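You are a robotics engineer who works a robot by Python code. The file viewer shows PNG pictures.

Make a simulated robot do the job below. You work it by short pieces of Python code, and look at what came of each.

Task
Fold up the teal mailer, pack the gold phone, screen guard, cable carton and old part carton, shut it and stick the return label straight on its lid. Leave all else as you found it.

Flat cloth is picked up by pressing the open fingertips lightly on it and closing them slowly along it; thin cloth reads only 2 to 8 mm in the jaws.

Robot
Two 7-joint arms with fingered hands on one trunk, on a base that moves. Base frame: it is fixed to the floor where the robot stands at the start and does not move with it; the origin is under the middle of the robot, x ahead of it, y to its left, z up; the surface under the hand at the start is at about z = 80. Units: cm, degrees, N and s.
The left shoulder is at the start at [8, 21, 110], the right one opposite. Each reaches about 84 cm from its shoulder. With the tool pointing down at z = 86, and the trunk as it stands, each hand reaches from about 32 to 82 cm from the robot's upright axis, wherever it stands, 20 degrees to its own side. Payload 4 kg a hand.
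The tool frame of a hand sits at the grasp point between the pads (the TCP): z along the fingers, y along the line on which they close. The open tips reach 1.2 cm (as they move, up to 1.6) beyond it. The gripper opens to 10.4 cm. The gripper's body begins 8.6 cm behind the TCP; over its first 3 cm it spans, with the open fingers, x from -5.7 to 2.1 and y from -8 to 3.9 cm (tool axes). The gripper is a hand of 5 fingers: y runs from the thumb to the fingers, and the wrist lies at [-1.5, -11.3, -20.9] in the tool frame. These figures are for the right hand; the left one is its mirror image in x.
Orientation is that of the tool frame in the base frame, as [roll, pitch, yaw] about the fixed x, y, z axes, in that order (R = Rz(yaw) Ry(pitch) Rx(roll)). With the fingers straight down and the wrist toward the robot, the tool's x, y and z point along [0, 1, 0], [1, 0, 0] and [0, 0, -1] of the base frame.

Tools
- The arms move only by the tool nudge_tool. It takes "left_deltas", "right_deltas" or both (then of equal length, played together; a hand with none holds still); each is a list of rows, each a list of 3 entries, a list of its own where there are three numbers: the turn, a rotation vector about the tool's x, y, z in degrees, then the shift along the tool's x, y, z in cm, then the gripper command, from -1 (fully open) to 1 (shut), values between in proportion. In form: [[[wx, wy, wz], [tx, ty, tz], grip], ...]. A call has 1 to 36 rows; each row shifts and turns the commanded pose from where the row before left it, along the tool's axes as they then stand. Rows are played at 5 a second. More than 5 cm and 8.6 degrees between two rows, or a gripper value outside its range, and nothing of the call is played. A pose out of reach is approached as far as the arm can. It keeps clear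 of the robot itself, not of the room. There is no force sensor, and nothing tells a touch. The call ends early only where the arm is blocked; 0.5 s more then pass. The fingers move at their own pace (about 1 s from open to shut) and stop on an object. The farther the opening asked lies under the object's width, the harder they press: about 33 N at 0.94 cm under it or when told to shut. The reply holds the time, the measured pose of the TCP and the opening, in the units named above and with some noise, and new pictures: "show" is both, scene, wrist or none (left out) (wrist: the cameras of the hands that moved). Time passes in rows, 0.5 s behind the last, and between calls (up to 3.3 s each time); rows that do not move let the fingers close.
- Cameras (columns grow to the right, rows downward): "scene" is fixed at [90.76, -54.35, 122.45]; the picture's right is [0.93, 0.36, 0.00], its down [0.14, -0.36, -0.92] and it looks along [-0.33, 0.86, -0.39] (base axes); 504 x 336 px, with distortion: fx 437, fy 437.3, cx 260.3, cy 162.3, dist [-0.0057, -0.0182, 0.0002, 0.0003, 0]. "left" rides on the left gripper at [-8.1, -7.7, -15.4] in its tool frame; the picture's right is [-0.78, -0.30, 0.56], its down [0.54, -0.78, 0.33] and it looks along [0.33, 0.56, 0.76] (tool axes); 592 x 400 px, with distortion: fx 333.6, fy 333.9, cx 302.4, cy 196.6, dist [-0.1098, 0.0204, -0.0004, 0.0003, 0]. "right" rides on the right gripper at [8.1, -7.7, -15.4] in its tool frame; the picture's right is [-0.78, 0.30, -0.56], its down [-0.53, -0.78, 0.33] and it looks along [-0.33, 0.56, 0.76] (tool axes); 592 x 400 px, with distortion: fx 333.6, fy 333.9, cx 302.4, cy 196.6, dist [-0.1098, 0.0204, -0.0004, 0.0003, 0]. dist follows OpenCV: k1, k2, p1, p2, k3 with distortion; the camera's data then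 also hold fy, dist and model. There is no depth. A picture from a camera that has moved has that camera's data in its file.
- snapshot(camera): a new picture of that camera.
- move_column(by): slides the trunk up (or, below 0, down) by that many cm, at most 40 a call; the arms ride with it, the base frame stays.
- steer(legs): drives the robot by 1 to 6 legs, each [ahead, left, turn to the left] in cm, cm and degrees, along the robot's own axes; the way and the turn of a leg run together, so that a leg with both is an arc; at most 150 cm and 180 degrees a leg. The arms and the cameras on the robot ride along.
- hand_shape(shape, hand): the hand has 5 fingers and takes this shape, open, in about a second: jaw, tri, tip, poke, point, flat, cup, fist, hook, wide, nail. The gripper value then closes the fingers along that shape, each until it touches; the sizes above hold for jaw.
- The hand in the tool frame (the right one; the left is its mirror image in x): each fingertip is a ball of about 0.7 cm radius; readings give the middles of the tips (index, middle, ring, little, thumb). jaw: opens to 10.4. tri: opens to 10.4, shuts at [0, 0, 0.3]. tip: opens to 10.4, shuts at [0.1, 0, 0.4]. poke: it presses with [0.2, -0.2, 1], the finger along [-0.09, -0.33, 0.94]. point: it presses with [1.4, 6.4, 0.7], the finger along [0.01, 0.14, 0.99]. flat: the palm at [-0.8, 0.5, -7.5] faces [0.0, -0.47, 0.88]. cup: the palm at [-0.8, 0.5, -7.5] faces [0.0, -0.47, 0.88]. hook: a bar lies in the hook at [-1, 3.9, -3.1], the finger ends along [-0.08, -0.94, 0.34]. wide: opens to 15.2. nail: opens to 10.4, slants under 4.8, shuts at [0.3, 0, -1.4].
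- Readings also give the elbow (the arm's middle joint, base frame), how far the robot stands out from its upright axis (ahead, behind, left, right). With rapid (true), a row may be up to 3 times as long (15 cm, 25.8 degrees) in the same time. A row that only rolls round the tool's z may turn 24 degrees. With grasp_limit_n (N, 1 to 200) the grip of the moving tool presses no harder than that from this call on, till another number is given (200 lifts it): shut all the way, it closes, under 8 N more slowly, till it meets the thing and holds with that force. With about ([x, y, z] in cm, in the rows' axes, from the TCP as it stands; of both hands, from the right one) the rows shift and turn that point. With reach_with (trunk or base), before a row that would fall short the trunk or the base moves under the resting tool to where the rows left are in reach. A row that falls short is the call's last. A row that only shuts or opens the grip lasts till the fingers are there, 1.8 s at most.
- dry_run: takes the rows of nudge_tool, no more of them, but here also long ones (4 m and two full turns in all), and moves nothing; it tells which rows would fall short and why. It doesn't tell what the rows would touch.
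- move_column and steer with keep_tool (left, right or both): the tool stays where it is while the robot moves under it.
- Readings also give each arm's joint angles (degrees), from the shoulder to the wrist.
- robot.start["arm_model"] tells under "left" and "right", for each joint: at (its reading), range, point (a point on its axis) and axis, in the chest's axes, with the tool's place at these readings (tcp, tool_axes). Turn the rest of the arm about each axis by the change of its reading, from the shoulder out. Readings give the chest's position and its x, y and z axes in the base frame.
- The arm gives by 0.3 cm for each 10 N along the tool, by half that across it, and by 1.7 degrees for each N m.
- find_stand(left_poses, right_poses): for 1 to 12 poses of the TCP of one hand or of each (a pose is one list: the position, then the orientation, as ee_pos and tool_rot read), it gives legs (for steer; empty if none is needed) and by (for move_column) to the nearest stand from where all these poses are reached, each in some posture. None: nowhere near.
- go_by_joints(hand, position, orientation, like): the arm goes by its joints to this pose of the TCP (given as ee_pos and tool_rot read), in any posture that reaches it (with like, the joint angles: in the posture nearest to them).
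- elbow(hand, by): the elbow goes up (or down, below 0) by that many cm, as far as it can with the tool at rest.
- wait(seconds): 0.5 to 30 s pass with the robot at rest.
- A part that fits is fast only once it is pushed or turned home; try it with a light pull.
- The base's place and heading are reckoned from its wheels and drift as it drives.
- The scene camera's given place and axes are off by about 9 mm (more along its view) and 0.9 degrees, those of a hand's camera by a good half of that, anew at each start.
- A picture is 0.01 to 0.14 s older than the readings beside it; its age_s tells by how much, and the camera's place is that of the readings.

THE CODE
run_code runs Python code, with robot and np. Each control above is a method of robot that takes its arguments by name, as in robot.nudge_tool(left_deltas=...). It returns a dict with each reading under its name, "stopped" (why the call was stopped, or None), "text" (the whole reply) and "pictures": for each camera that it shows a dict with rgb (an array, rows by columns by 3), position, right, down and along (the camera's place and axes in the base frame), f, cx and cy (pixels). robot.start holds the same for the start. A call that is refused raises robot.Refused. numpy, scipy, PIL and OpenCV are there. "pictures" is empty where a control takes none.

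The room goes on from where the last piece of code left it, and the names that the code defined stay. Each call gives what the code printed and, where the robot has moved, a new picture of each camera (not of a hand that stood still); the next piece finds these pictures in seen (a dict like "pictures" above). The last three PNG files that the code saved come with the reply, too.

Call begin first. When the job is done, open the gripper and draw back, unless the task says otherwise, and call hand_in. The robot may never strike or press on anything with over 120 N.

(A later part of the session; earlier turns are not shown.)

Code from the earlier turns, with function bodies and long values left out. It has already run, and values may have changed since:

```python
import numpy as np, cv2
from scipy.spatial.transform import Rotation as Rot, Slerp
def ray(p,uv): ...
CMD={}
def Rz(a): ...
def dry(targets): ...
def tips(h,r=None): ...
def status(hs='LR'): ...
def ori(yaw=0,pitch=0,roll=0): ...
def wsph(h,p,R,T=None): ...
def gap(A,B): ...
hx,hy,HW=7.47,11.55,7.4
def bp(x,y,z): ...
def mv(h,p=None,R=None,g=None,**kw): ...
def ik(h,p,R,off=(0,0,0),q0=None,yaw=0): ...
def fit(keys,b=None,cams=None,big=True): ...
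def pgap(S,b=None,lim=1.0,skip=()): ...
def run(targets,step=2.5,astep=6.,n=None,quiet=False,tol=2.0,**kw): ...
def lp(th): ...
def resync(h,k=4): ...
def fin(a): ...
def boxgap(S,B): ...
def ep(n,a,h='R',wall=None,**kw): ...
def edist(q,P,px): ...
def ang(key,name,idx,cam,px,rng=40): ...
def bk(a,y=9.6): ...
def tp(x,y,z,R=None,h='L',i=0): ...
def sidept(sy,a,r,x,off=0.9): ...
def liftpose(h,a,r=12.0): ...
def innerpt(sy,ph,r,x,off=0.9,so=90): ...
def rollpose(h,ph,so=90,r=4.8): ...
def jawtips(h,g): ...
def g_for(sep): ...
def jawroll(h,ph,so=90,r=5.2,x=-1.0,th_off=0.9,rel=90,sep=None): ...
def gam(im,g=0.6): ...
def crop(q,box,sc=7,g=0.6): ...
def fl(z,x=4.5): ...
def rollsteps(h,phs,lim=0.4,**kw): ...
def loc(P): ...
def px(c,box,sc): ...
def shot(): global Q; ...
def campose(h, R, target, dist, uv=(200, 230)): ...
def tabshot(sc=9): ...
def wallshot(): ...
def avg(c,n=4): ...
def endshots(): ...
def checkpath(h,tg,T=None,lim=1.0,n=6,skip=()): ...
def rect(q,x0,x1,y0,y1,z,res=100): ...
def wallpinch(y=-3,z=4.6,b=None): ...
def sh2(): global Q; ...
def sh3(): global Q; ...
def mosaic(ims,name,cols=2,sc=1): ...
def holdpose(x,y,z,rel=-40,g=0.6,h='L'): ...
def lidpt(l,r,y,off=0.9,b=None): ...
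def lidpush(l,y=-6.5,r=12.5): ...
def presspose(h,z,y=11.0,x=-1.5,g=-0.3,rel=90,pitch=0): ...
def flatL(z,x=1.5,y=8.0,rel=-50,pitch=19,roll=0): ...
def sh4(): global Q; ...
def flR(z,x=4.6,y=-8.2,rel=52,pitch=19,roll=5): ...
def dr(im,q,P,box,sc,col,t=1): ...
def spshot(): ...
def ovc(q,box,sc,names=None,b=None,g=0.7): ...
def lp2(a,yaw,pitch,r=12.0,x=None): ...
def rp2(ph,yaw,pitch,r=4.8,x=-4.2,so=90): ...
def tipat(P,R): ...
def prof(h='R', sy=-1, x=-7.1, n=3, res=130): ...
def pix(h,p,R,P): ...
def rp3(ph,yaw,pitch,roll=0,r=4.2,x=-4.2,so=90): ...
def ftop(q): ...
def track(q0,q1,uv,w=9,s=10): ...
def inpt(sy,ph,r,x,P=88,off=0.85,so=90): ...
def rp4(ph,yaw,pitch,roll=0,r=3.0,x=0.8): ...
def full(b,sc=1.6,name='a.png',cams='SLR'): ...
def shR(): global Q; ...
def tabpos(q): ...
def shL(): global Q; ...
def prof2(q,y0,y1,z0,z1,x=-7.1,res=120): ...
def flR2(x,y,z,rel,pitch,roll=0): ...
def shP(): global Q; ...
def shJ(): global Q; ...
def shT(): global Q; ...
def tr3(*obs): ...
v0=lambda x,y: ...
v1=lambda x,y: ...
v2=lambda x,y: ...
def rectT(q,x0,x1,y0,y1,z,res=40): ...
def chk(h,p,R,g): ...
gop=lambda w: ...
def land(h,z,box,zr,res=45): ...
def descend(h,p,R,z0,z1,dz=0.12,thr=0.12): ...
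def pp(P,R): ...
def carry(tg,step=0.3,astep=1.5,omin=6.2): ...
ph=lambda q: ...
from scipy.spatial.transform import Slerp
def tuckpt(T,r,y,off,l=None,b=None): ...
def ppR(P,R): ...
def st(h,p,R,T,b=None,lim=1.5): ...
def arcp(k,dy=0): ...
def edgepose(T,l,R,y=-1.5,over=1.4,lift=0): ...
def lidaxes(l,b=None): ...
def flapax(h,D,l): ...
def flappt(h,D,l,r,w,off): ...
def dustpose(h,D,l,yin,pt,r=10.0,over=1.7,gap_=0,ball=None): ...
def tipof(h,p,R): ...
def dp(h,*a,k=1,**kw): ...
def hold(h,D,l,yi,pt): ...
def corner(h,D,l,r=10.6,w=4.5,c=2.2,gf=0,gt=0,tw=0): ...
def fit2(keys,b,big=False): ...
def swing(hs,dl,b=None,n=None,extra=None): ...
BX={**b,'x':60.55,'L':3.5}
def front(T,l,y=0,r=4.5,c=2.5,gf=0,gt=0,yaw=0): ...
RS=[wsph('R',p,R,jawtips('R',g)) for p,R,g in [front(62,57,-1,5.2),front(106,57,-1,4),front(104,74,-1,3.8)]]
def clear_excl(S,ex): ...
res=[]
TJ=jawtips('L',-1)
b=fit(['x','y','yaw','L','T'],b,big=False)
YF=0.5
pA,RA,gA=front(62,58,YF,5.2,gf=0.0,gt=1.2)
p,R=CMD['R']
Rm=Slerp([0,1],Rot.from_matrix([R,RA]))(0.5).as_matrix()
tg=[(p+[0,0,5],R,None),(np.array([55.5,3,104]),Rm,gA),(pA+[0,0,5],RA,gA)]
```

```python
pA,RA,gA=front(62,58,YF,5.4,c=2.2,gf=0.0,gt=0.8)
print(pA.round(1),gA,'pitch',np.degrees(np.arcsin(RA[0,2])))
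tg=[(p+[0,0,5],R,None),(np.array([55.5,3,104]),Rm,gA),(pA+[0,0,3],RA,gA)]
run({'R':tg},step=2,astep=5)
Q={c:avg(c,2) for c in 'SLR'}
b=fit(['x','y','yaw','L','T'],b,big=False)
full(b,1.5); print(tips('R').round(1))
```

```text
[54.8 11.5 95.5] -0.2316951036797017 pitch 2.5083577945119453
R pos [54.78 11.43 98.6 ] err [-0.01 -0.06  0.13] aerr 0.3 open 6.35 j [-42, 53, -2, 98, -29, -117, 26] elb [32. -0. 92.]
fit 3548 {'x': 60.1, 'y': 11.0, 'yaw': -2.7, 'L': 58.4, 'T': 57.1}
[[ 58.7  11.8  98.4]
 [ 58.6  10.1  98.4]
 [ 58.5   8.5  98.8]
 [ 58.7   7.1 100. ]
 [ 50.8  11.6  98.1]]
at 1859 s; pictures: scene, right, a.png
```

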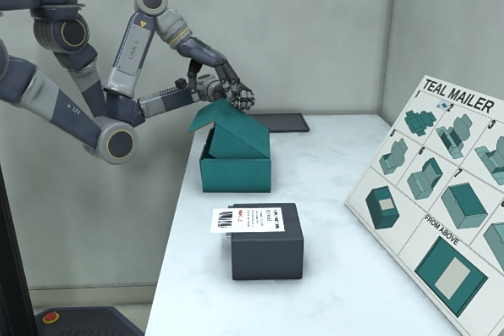

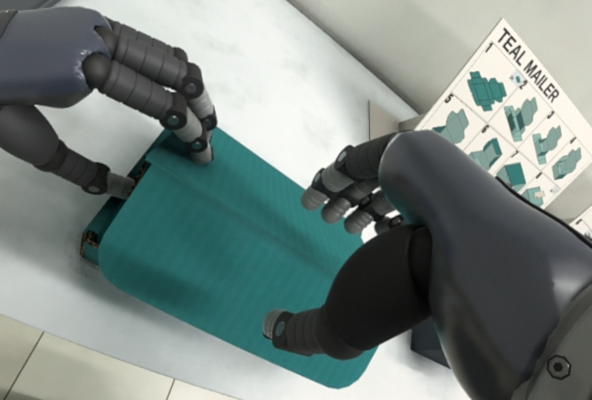

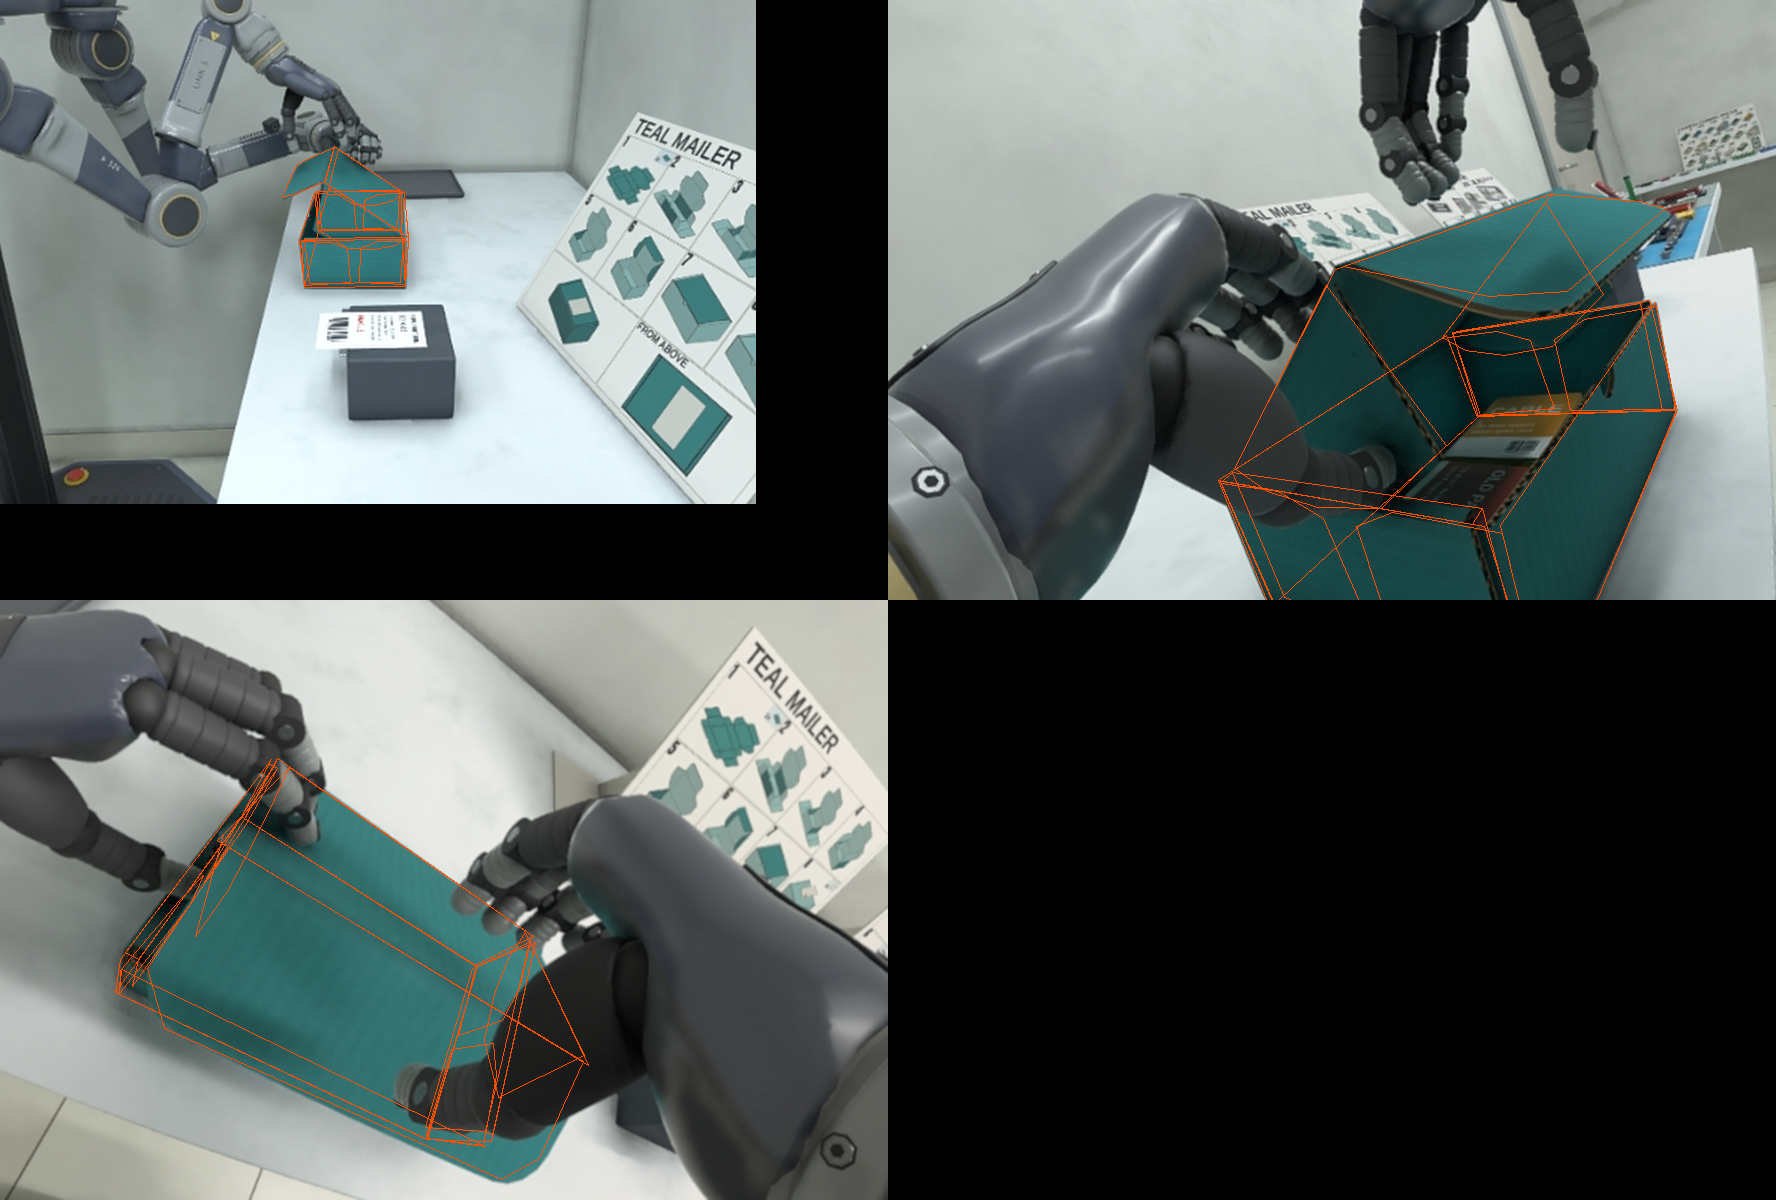

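```python
BX.update(x=60.25,y=10.8,yaw=-3.3)
pA,RA,gA=front(62,58,YF,5.4,c=2.2,gf=0.0,gt=0.6)
mv('R',pA,RA,gA,step=0.5)
Q={c:avg(c,2) for c in 'SLR'}
b=fit(['x','y','yaw','L','T'],dict(BX),big=False)
mosaic([crop(Q['S'],(160,60,300,200),6),crop(Q['L'],(250,20,592,400),2.3)],'a.png',2,1); print(tips('R').round(1))
```

```text
R pos [54.67 11.44 95.63] err [-0.11 -0.15  0.25] aerr 0.3 open 6.35 j [-42, 47, -3, 100, -29, -113, 28] elb [30. -2. 90.]
fit 3534 {'x': 60.2, 'y': 10.8, 'yaw': -3.7, 'L': 58.5, 'T': 56.6}
[[58.6 11.9 95.5]
 [58.5 10.1 95.5]
 [58.3  8.5 95.9]
 [58.6  7.1 97.2]
 [50.7 11.6 95.1]]
at 1861 s; pictures: scene, right, a.png
```

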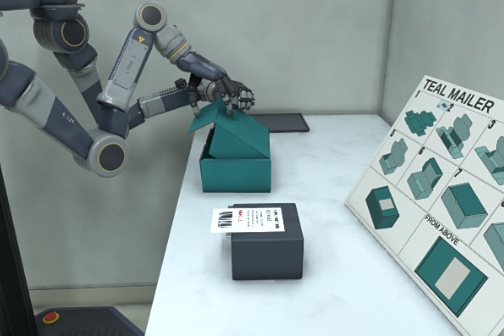

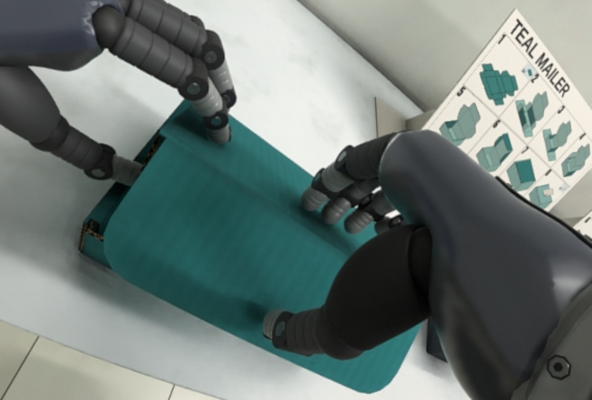

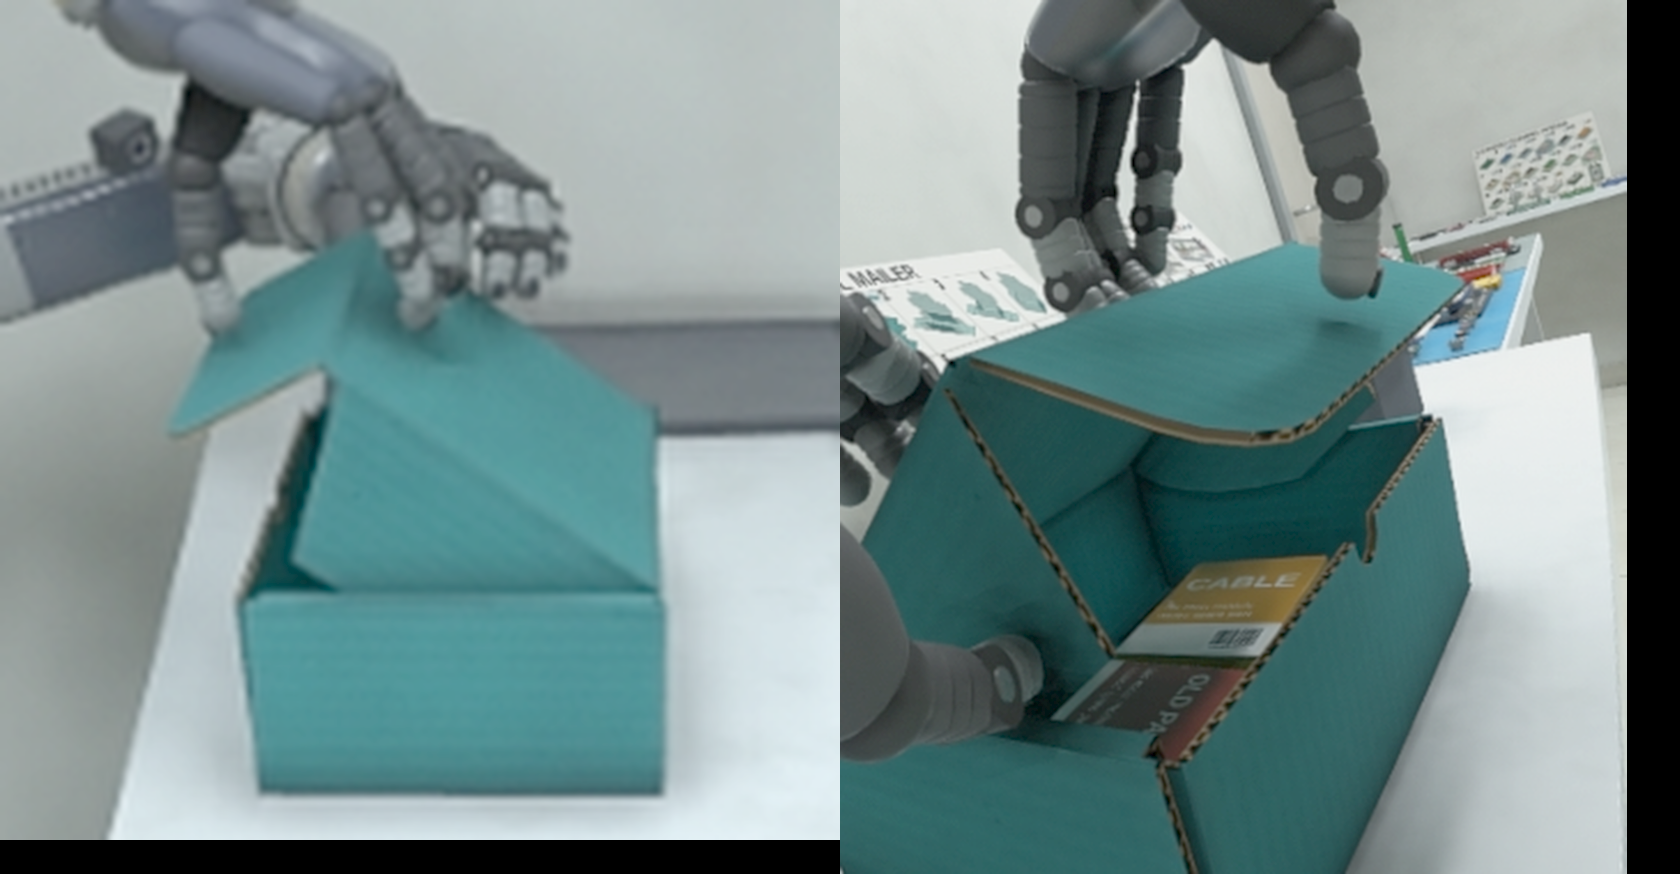

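```python
p,R=CMD['L']
mv('L',p-R[:,2]*2.0+np.array([0,0,0.2]),R,step=0.4)
mv('L',p-R[:,2]*7+np.array([0,0,2.0]),R,step=1.5)
Q={c:avg(c,2) for c in 'SLR'}
BX.update(DL=90)
b=fit(['x','y','yaw','L','T'],dict(BX),big=False)
full(b,1.5)
RB=ori(-62,0,-15); PB=bp(hx+0.35+0.87,4.5,5.6); pB=PB-RB@TJ[0]
p,R=CMD['L']
tgL=[(p+[0,0,3],R,-1),(pB+[2.0,1.5,9],RB,-1),(pB+[2.0,1.0,0],RB,-1)]
checkpath('L',tgL,TJ,lim=2.5); print(dry({'L':tgL}))
```

```text
L pos [58.73 22.16 93.11] err [ 0.05 -0.04  0.03] aerr 0.3 open 5.15 j [53, 29, -38, 84, 107, -78, -57] elb [23. 38. 85.]
L pos [57.77 26.42 97.66] err [-0.02  0.13  0.05] aerr 0.3 open 5.15 j [57, 35, -36, 86, 111, -82, -50] elb [24. 41. 87.]
fit 3429 {'x': 60.3, 'y': 10.8, 'yaw': -3.6, 'L': 58.0, 'T': 52.5}
{} minz 92.8 disp 45.5 tray 11.7 other 9.7 (0.0, [56, 39, -35, 87, 112, -81, -45], [25.0, 43.0, 87.0], [50.0, 49.0, 103.0])
{} minz 93.3 disp 36.5 tray 15.8 other 7.6 (0.0, [25, 79, -52, 45, 91, -91, -40], [42.0, 42.0, 105.0], [70.0, 35.0, 115.0])
{'B': (1.8, 'ix5'), 'L': (1.8, 'ix5')} minz 84.3 disp 35.2 tray 14.4 other 10.2 (0.0, [25, 70, -54, 44, 88, -84, -46], [41.0, 41.0, 100.0], [70.0, 34.0, 106.0])
every row is in reach
left fingertips at the last pose, as now bent (base frame): [[56.5, 45.1, 85.8], [57.5, 46.4, 85.4], [58.5, 47.7, 85.4], [59.8, 48.9, 86.1], [51.5, 49.6, 85.8]]
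at 1864 s; pictures: scene, left, a.png
```

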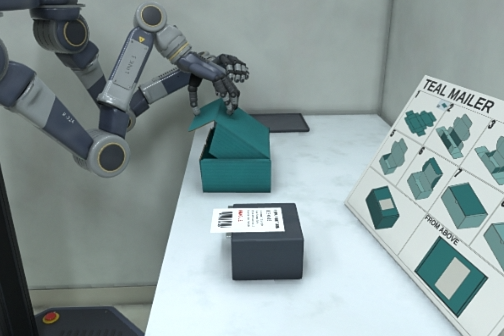

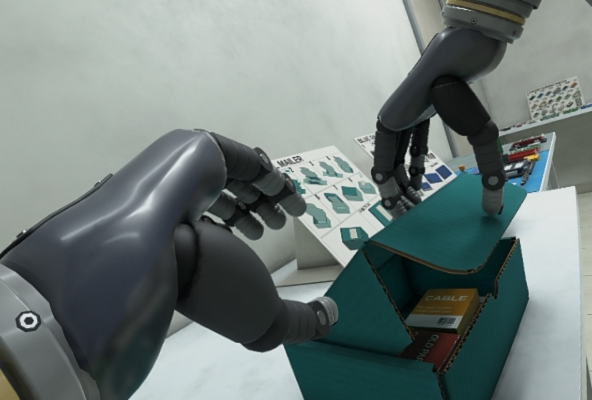

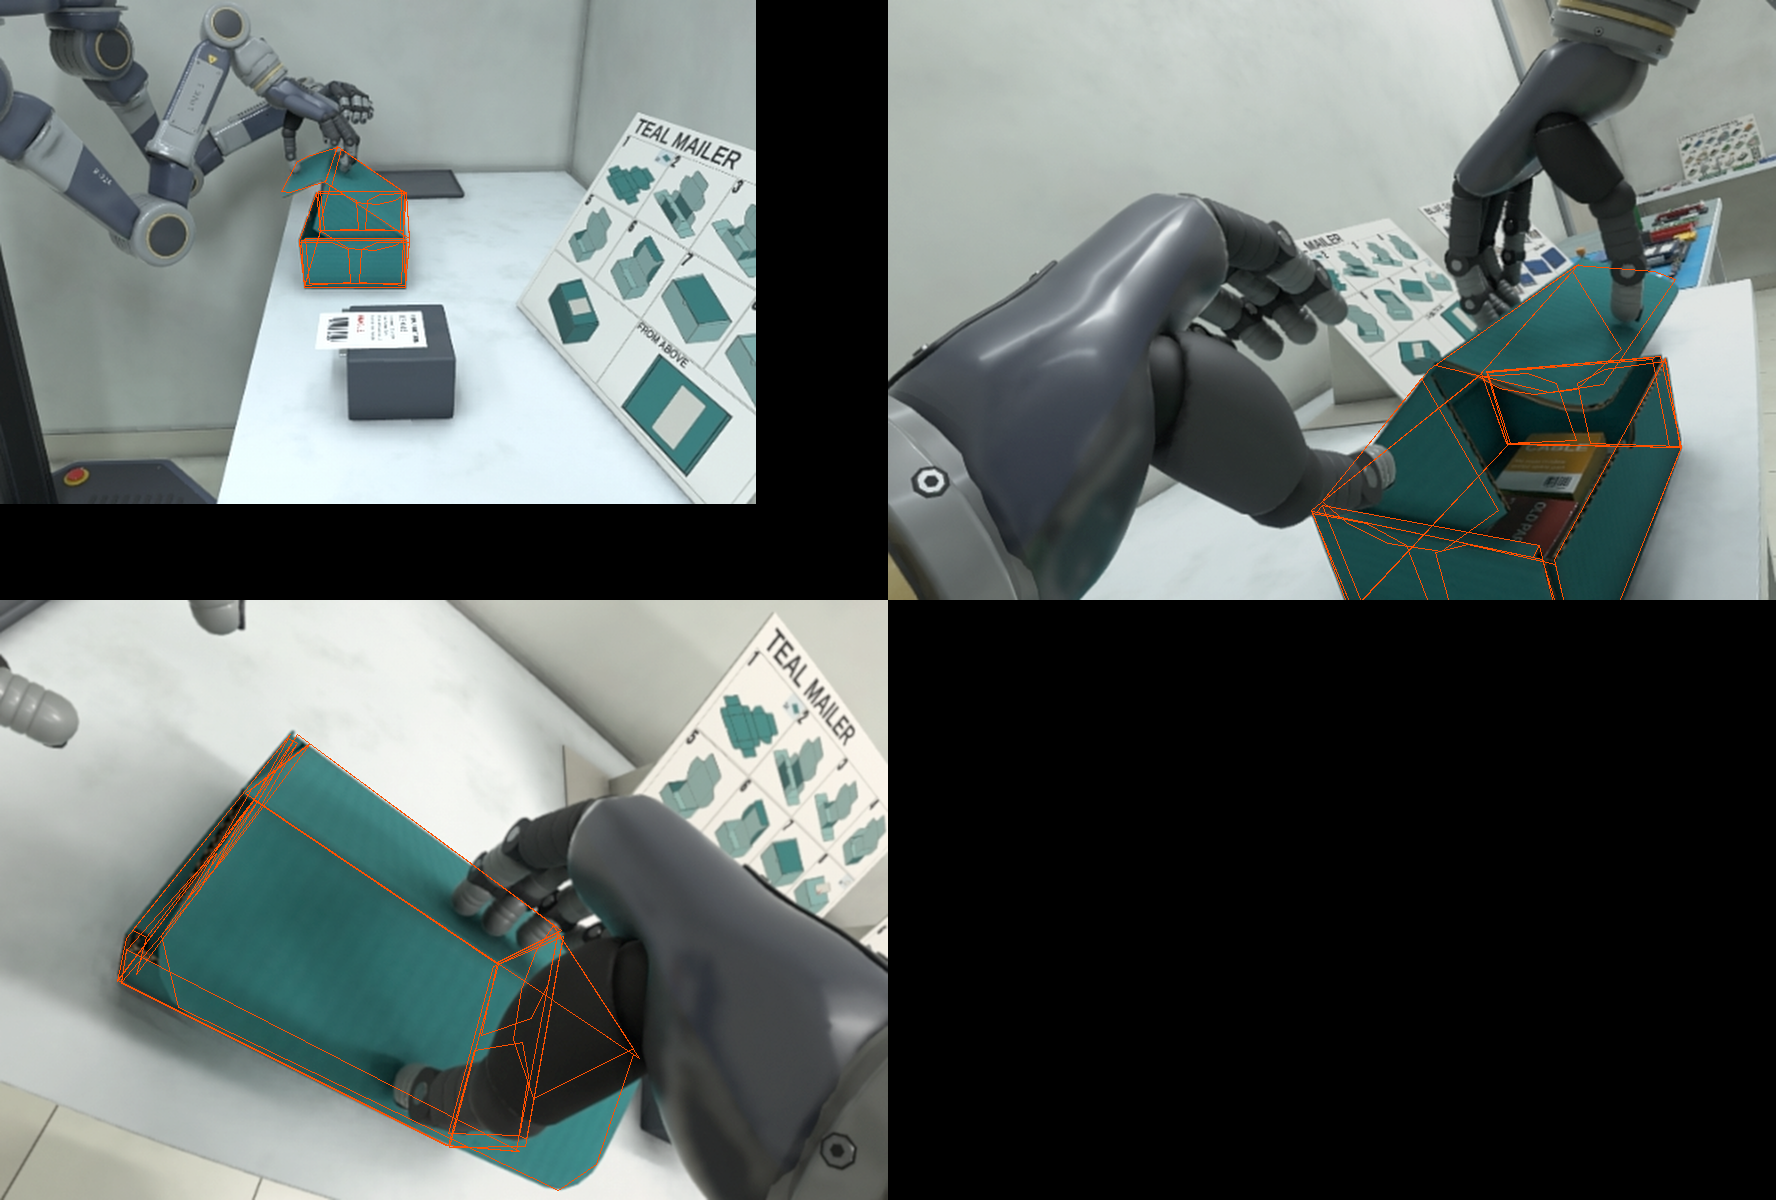

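```python
run({'L':tgL[:2]},step=2,astep=5)
run({'L':tgL[2:]},step=1.2,astep=5)
Q={c:avg(c,2) for c in 'SLR'}
b=fit(['x','y','yaw','L','T'],dict(BX),big=False)
full(b,1.5); print(tips('L').round(1))
```

```text
L pos [68.97 21.32 95.17] err [-0.07  0.    0.19] aerr 0.3 open 9.71 j [26, 80, -53, 47, 91, -91, -39] elb [ 41.  41. 105.]
L pos [69.07 20.83 86.  ] err [0.03 0.02 0.02] aerr 0.0 open 9.71 j [26, 71, -56, 46, 88, -84, -45] elb [ 40.  41. 101.]
fit 2437 {'x': 60.0, 'y': 10.9, 'yaw': -2.9, 'L': 57.4, 'T': 55.2}
[[71.2 15.4 85.9]
 [72.7 16.  85.3]
 [74.3 16.7 85.2]
 [75.9 18.  86.6]
 [66.2 26.1 85.9]]
at 1873 s; pictures: scene, left, a.png
```

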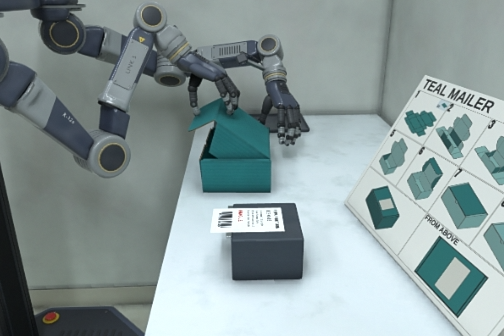

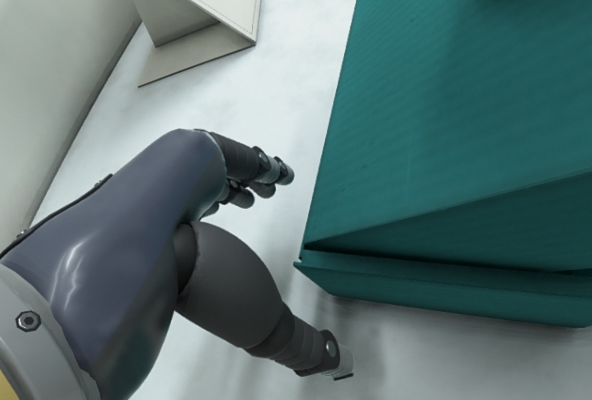

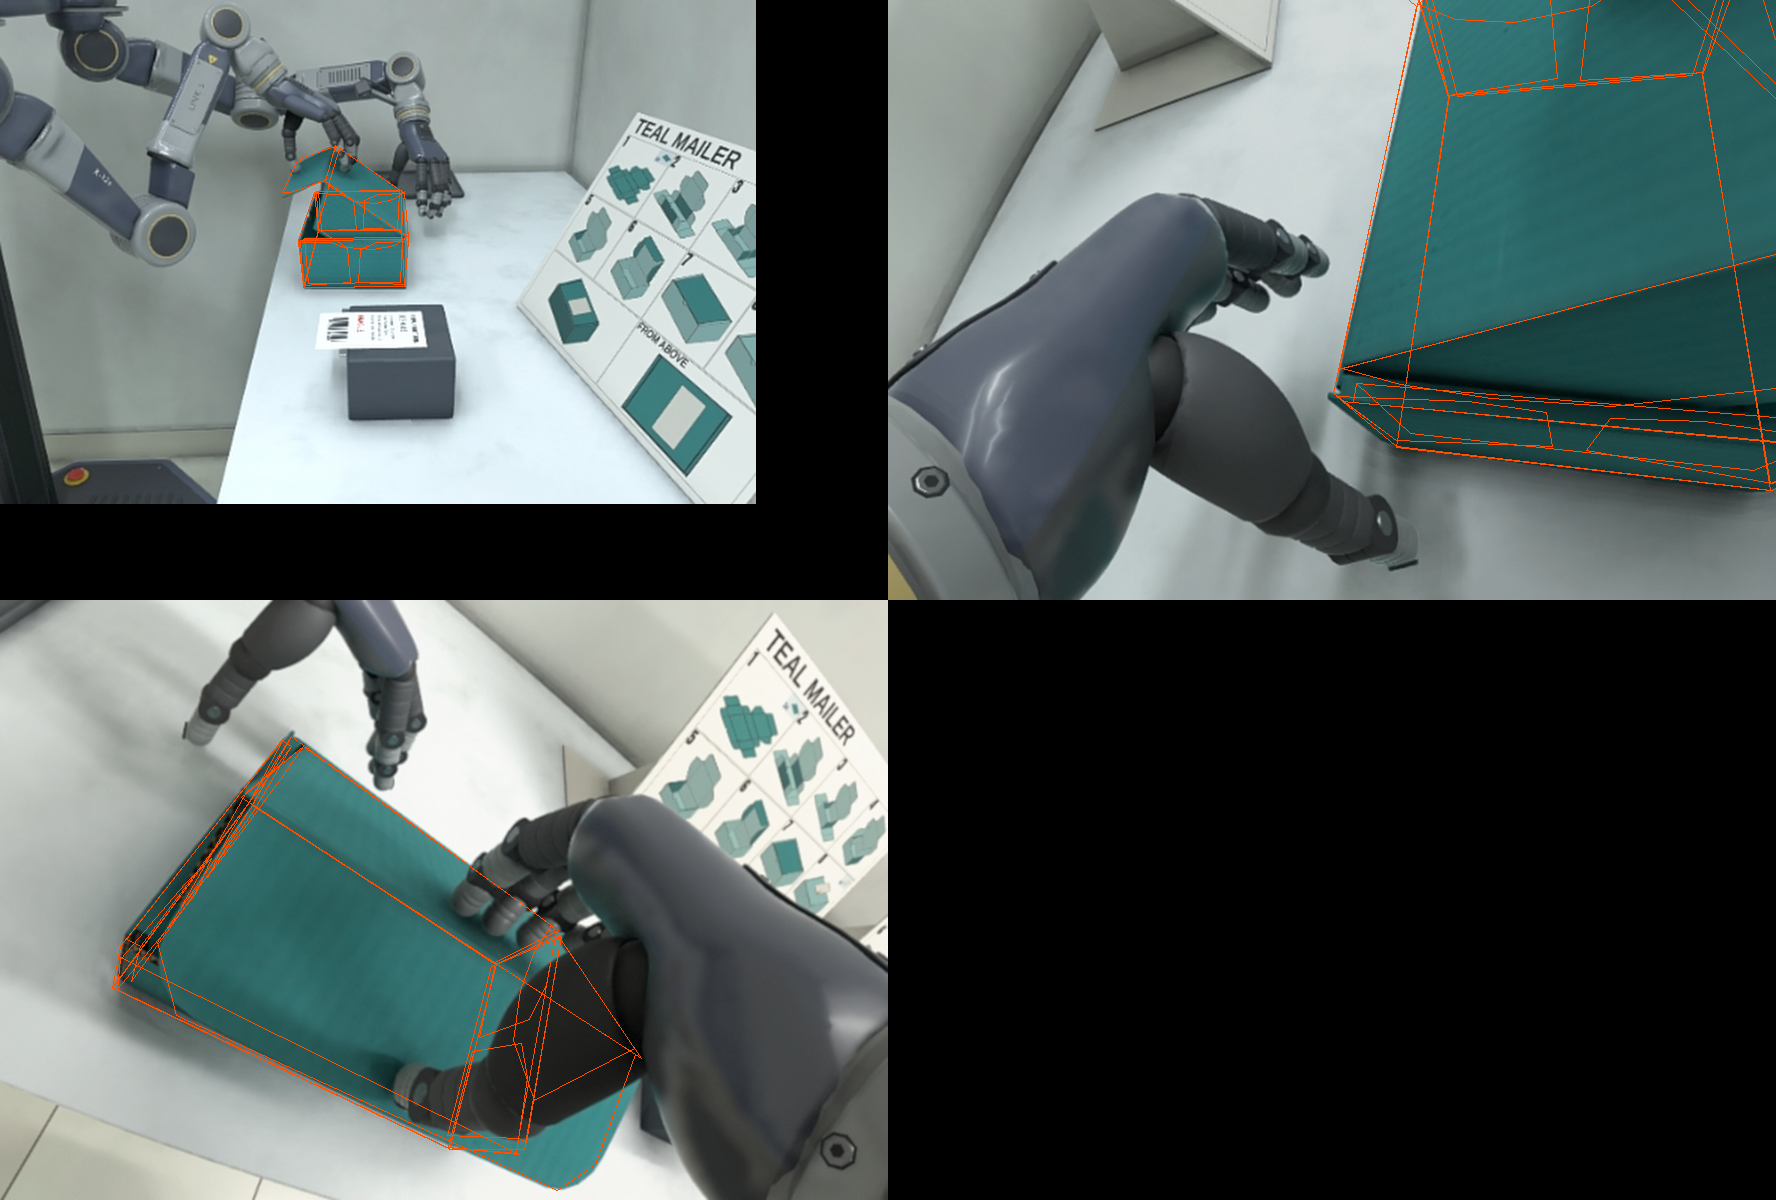

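```python
BX.update(x=60.2,y=10.85,yaw=-3.2)
mv('L',pB+[-0.05,-1.2,0],RB,step=0.4)
print(tips('L').round(1), loc(tips('L')[0]) if 'loc' in globals() else '')
seq=[front(60,58,YF,5.5,c=2.2),front(70,58,YF,5.2,c=2.2),front(80,58,YF,4.9,c=2.2)]
for p_,R_,g_ in seq: print(p_.round(1),round(np.degrees(np.arcsin(R_[0,2]))),round(g_,2))
run({'R':seq},step=0.3,astep=1.5)
Q={c:avg(c,2) for c in 'SLR'}
b=fit(['x','y','yaw','L','T'],dict(BX,T=80),big=False)
mosaic([ovc(Q['S'],(160,60,320,200),6,b=b),crop(Q['S'],(160,60,320,200),6)],'a.png',2,1); print(tips('R').round(1))
```

```text
L pos [67.12 18.57 86.23] err [ 0.13 -0.05  0.25] aerr 0.0 open 9.71 j [28, 68, -58, 55, 88, -82, -39] elb [ 39.  41. 100.]
[[69.2 13.1 86.1]
 [70.8 13.8 85.6]
 [72.3 14.5 85.4]
 [73.9 15.7 86.9]
 [64.3 23.9 86.1]] [8.9  2.79 5.99]
[54.8 11.6 95.2] 7 -0.2
[55.1 11.6 94.8] 13 -0.11
[55.4 11.6 94.5] 19 -0.02
R pos [55.26 11.49 94.69] err [-0.12 -0.12  0.16] aerr 0.3 open 5.44 j [-42, 35, -9, 107, -38, -99, 34] elb [27. -5. 86.]
fit 3021 {'x': 60.5, 'y': 11.0, 'yaw': -2.9, 'L': 59.2, 'T': 67.3}
[[58.6 11.9 95.5]
 [58.4 10.3 95.5]
 [58.4  8.7 95.8]
 [58.   7.1 97. ]
 [52.  11.7 93.2]]
at 1884 s; pictures: scene, right, left, a.png
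```

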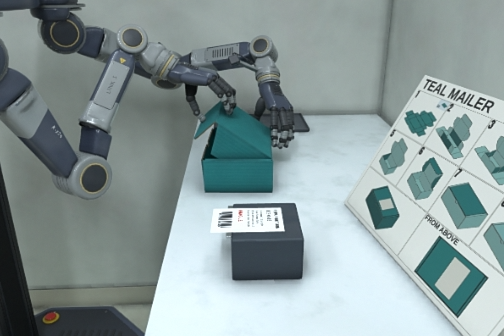

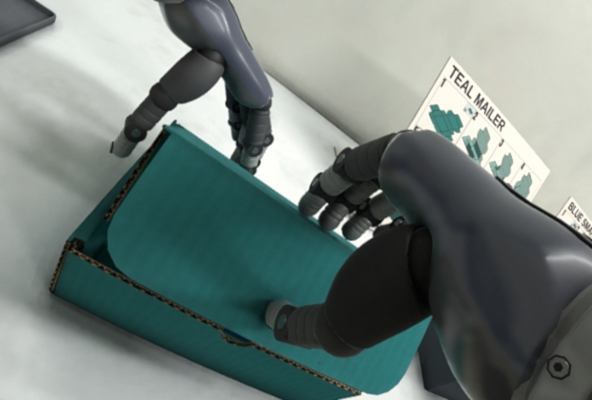

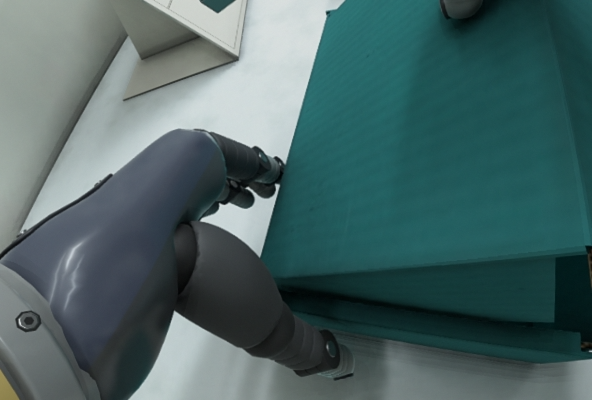

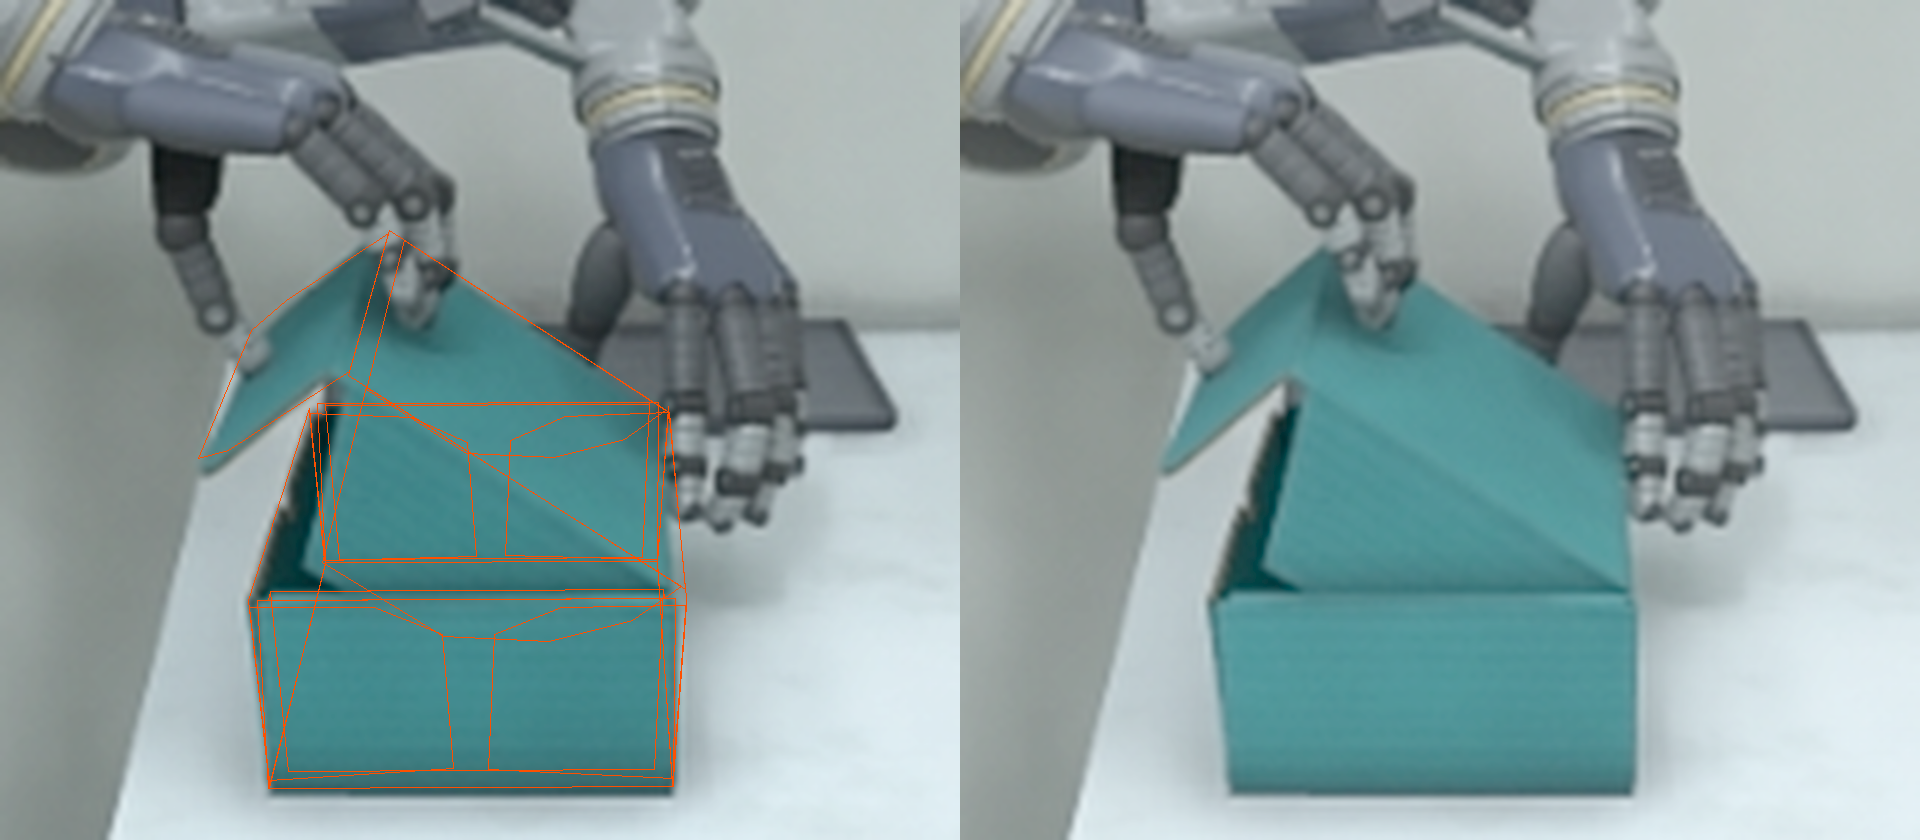

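```python
def prof(uv,yl,q=None,b_=None):
    q=q or Q['S']; b_=b_ or BX
    o,d=ray(q,*uv) if ray.__code__.co_argcount==3 else ray(q,uv)
    n=Rz(b_['yaw'])@np.array([0,1.,0]); c=np.array([b_['x'],b_['y'],80.])+n*yl
    t=((c-o)@n)/(d@n); P=o+t*d
    return (Rz(-b_['yaw'])@(P-np.array([b_['x'],b_['y'],80.])))[[0,2]]
BX.update(x=60.55,y=10.95,yaw=-3.1)
cv=lambda u,v:((u+0.5)/6-0.5+160,(v+0.5)/6-0.5+60)
for n_,uv,yl in[('C',(332,376),-10.1),('tip',(204,471),-8.6),('hinge',(668,590),-10.35),('Ftop',(250,600),-11.3),('Fbot',(270,794),-11.6),('Bbot',(674,794),-11.6),('Btop',(676,600),-11.6),('dust corner',(306,565),-10.6)]:
    try: print(n_,prof(cv(*uv),yl).round(2))
    except Exception as e: print(e); break
```

```text
not enough values to unpack (expected 2, got 1)
at 1884 s; pictures: none, as the robot has not moved
```

```python
print([k for k in Q['S'].keys()])
def prof(uv,yl,q=None,b_=None):
    q=q or Q['S']; b_=b_ or BX
    d=ray(q,uv)[0]; o=np.array(q['position'] if 'position' in q else q['pos'],float)
    n=Rz(b_['yaw'])@np.array([0,1.,0]); c=np.array([b_['x'],b_['y'],80.])+n*yl
    t=((c-o)@n)/(d@n); P=o+t*d
    return (Rz(-b_['yaw'])@(P-np.array([b_['x'],b_['y'],80.])))[[0,2]]
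for n_,uv,yl in[('C',(332,376),-10.1),('tip',(204,471),-8.6),('hinge',(668,590),-10.35),('Ftop',(250,600),-11.3),('Fbot',(270,794),-11.6),('Bbot',(674,794),-11.6),('Btop',(676,600),-11.6),('dust corner',(306,565),-10.6)]:
    print(n_,prof(cv(*uv),yl).round(2))
print(loc(tips('R')))
```

```text
['position', 'right', 'down', 'along', 'f', 'cx', 'cy', 'fy', 'dist', 'model', 'age_s', 'rgb', 'h']
C [-4.6  15.59]
tip [-9.56 11.54]
hinge [7.3  7.52]
Ftop [-7.77  7.57]
Fbot [-7.41 -0.05]
Bbot [ 7.54 -0.11]
Btop [7.55 7.63]
dust corner [-5.78  8.64]
[[-1.97  0.84 15.3 ]
 [-2.11 -0.81 15.32]
 [-2.02 -2.4  15.68]
 [-2.37 -4.02 16.87]
 [-8.61  0.25 13.03]]
at 1884 s; pictures: none, as the robot has not moved
```

```python
BX.update(B=90.3,L=55.8,T=73,F=88)
seq=[front(82,55.8,YF,4.7,c=2.2),front(92,55.8,YF,4.4,c=2.2),front(103,55.8,YF,4.1,c=2.2)]
for p_,R_,g_ in seq: print(p_.round(1),round(np.degrees(np.arcsin(R_[0,2]))),round(g_,2))
run({'R':seq},step=0.25,astep=1.2)
status()
Q={c:avg(c,2) for c in 'SLR'}
b=dict(BX,T=103)
mosaic([ovc(Q['S'],(160,60,320,200),6,b=b),crop(Q['S'],(160,60,320,200),6)],'a.png',2,1); print(loc(tips('R')))
```

```text
[55.2 11.7 94.2] 22 0.03
[55.5 11.7 94. ] 27 0.12
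[55.9 11.7 93.9] 33 0.23
R pos [55.7  11.61 94.26] err [-0.21 -0.1   0.39] aerr 0.3 open 3.91 j [-42, 25, -15, 109, -50, -85, 42] elb [24. -8. 84.]
L pos [67.07 18.57 86.1 ] err [ 0.08 -0.04  0.12] aerr 0.3 open 9.68 j [28, 68, -58, 54, 88, -82, -39] elb [ 39.  41. 100.]
R pos [55.7  11.61 94.26] err [-0.21 -0.1   0.39] aerr 0.3 open 3.91 j [-42, 25, -15, 109, -50, -85, 42] elb [24. -8. 84.]
[[-2.36  0.98 15.28]
 [-2.31 -0.74 15.31]
 [-2.51 -2.33 15.63]
 [-3.   -3.85 16.72]
 [-7.38  0.47 12.06]]
at 1892 s; pictures: scene, right, a.png
```

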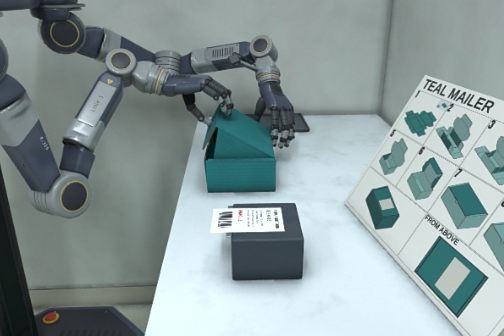

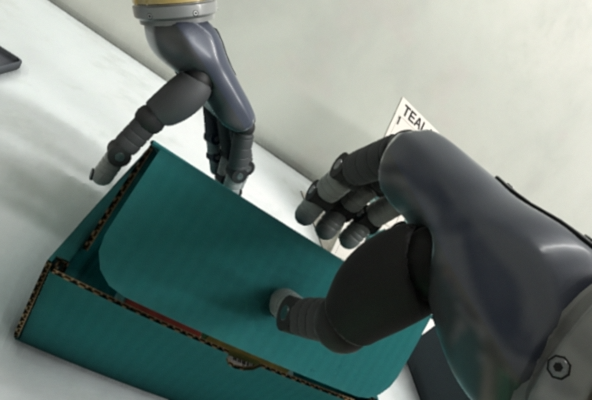

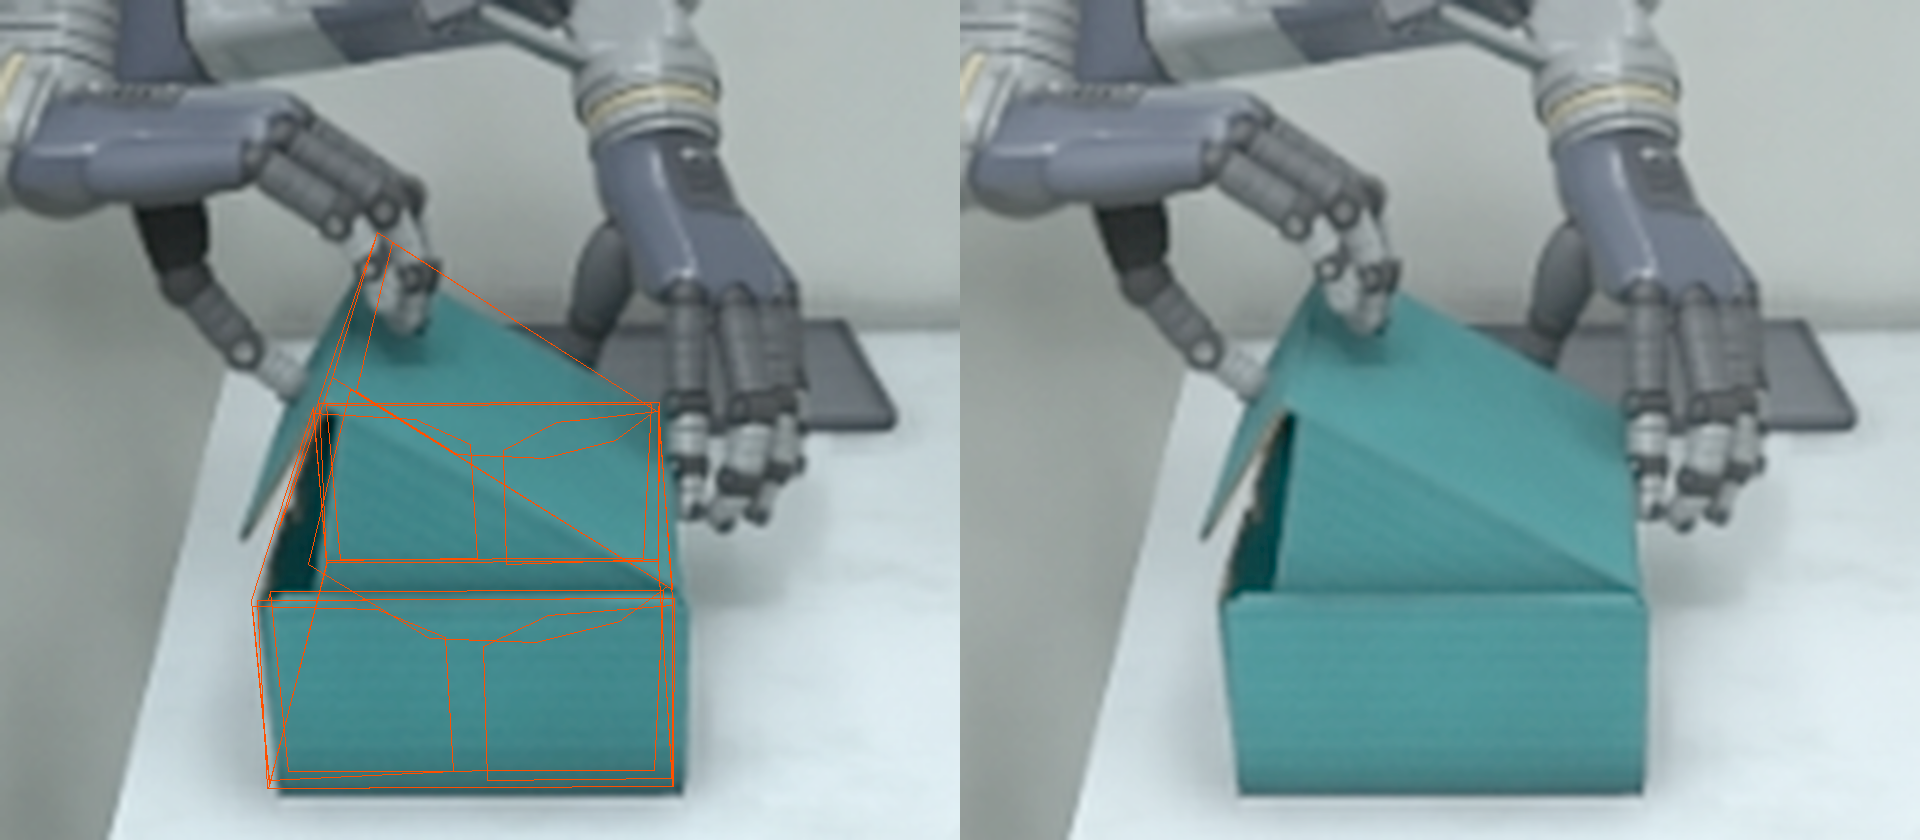

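```python
BX.update(x=60.9)
pts={}
for n_,uv,yl in[('C',(324,405),-10.1),('tip',(243,540),-8.6),('hinge',(678,590),-10.35),('Ftop',(260,600),-11.3),('Fbot',(279,794),-11.6),('Bbot',(684,794),-11.6),('Btop',(688,600),-11.6)]:
    pts[n_]=prof(cv(*uv),yl); print(n_,pts[n_].round(2))
ang=lambda v: np.degrees(np.arctan2(v[1],v[0]))%360
a1=ang(pts['C']-pts['hinge']); a2=ang(pts['tip']-pts['C']); print('alpha',180-a1,'T',a2-a1,np.linalg.norm(pts['tip']-pts['C']))
print(loc(tips('R')),loc(tips('L')))
b=fit(['x','y','yaw','L','T'],dict(BX,L=61,T=85),big=False)
full(b,1.5)
```

```text
C [-5.27 14.51]
tip [-8.64  8.85]
hinge [7.32 7.51]
Ftop [-7.76  7.56]
Fbot [-7.42 -0.06]
Bbot [ 7.56 -0.12]
Btop [7.64 7.62]
alpha 29.084837680817117 T 88.37932609106323 6.586804137375555
[[-2.71  0.96 15.28]
 [-2.66 -0.76 15.31]
 [-2.86 -2.35 15.63]
 [-3.35 -3.87 16.72]
 [-7.73  0.45 12.06]] [[ 8.18  2.64  5.87]
 [ 9.66  3.37  5.3 ]
 [11.16  4.14  5.16]
 [12.69  5.51  6.58]
 [ 2.59 13.06  5.8 ]]
fit 1820 {'x': 61.0, 'y': 10.7, 'yaw': -3.3, 'L': 58.4, 'T': 88.8}
at 1892 s; pictures: a.png
```

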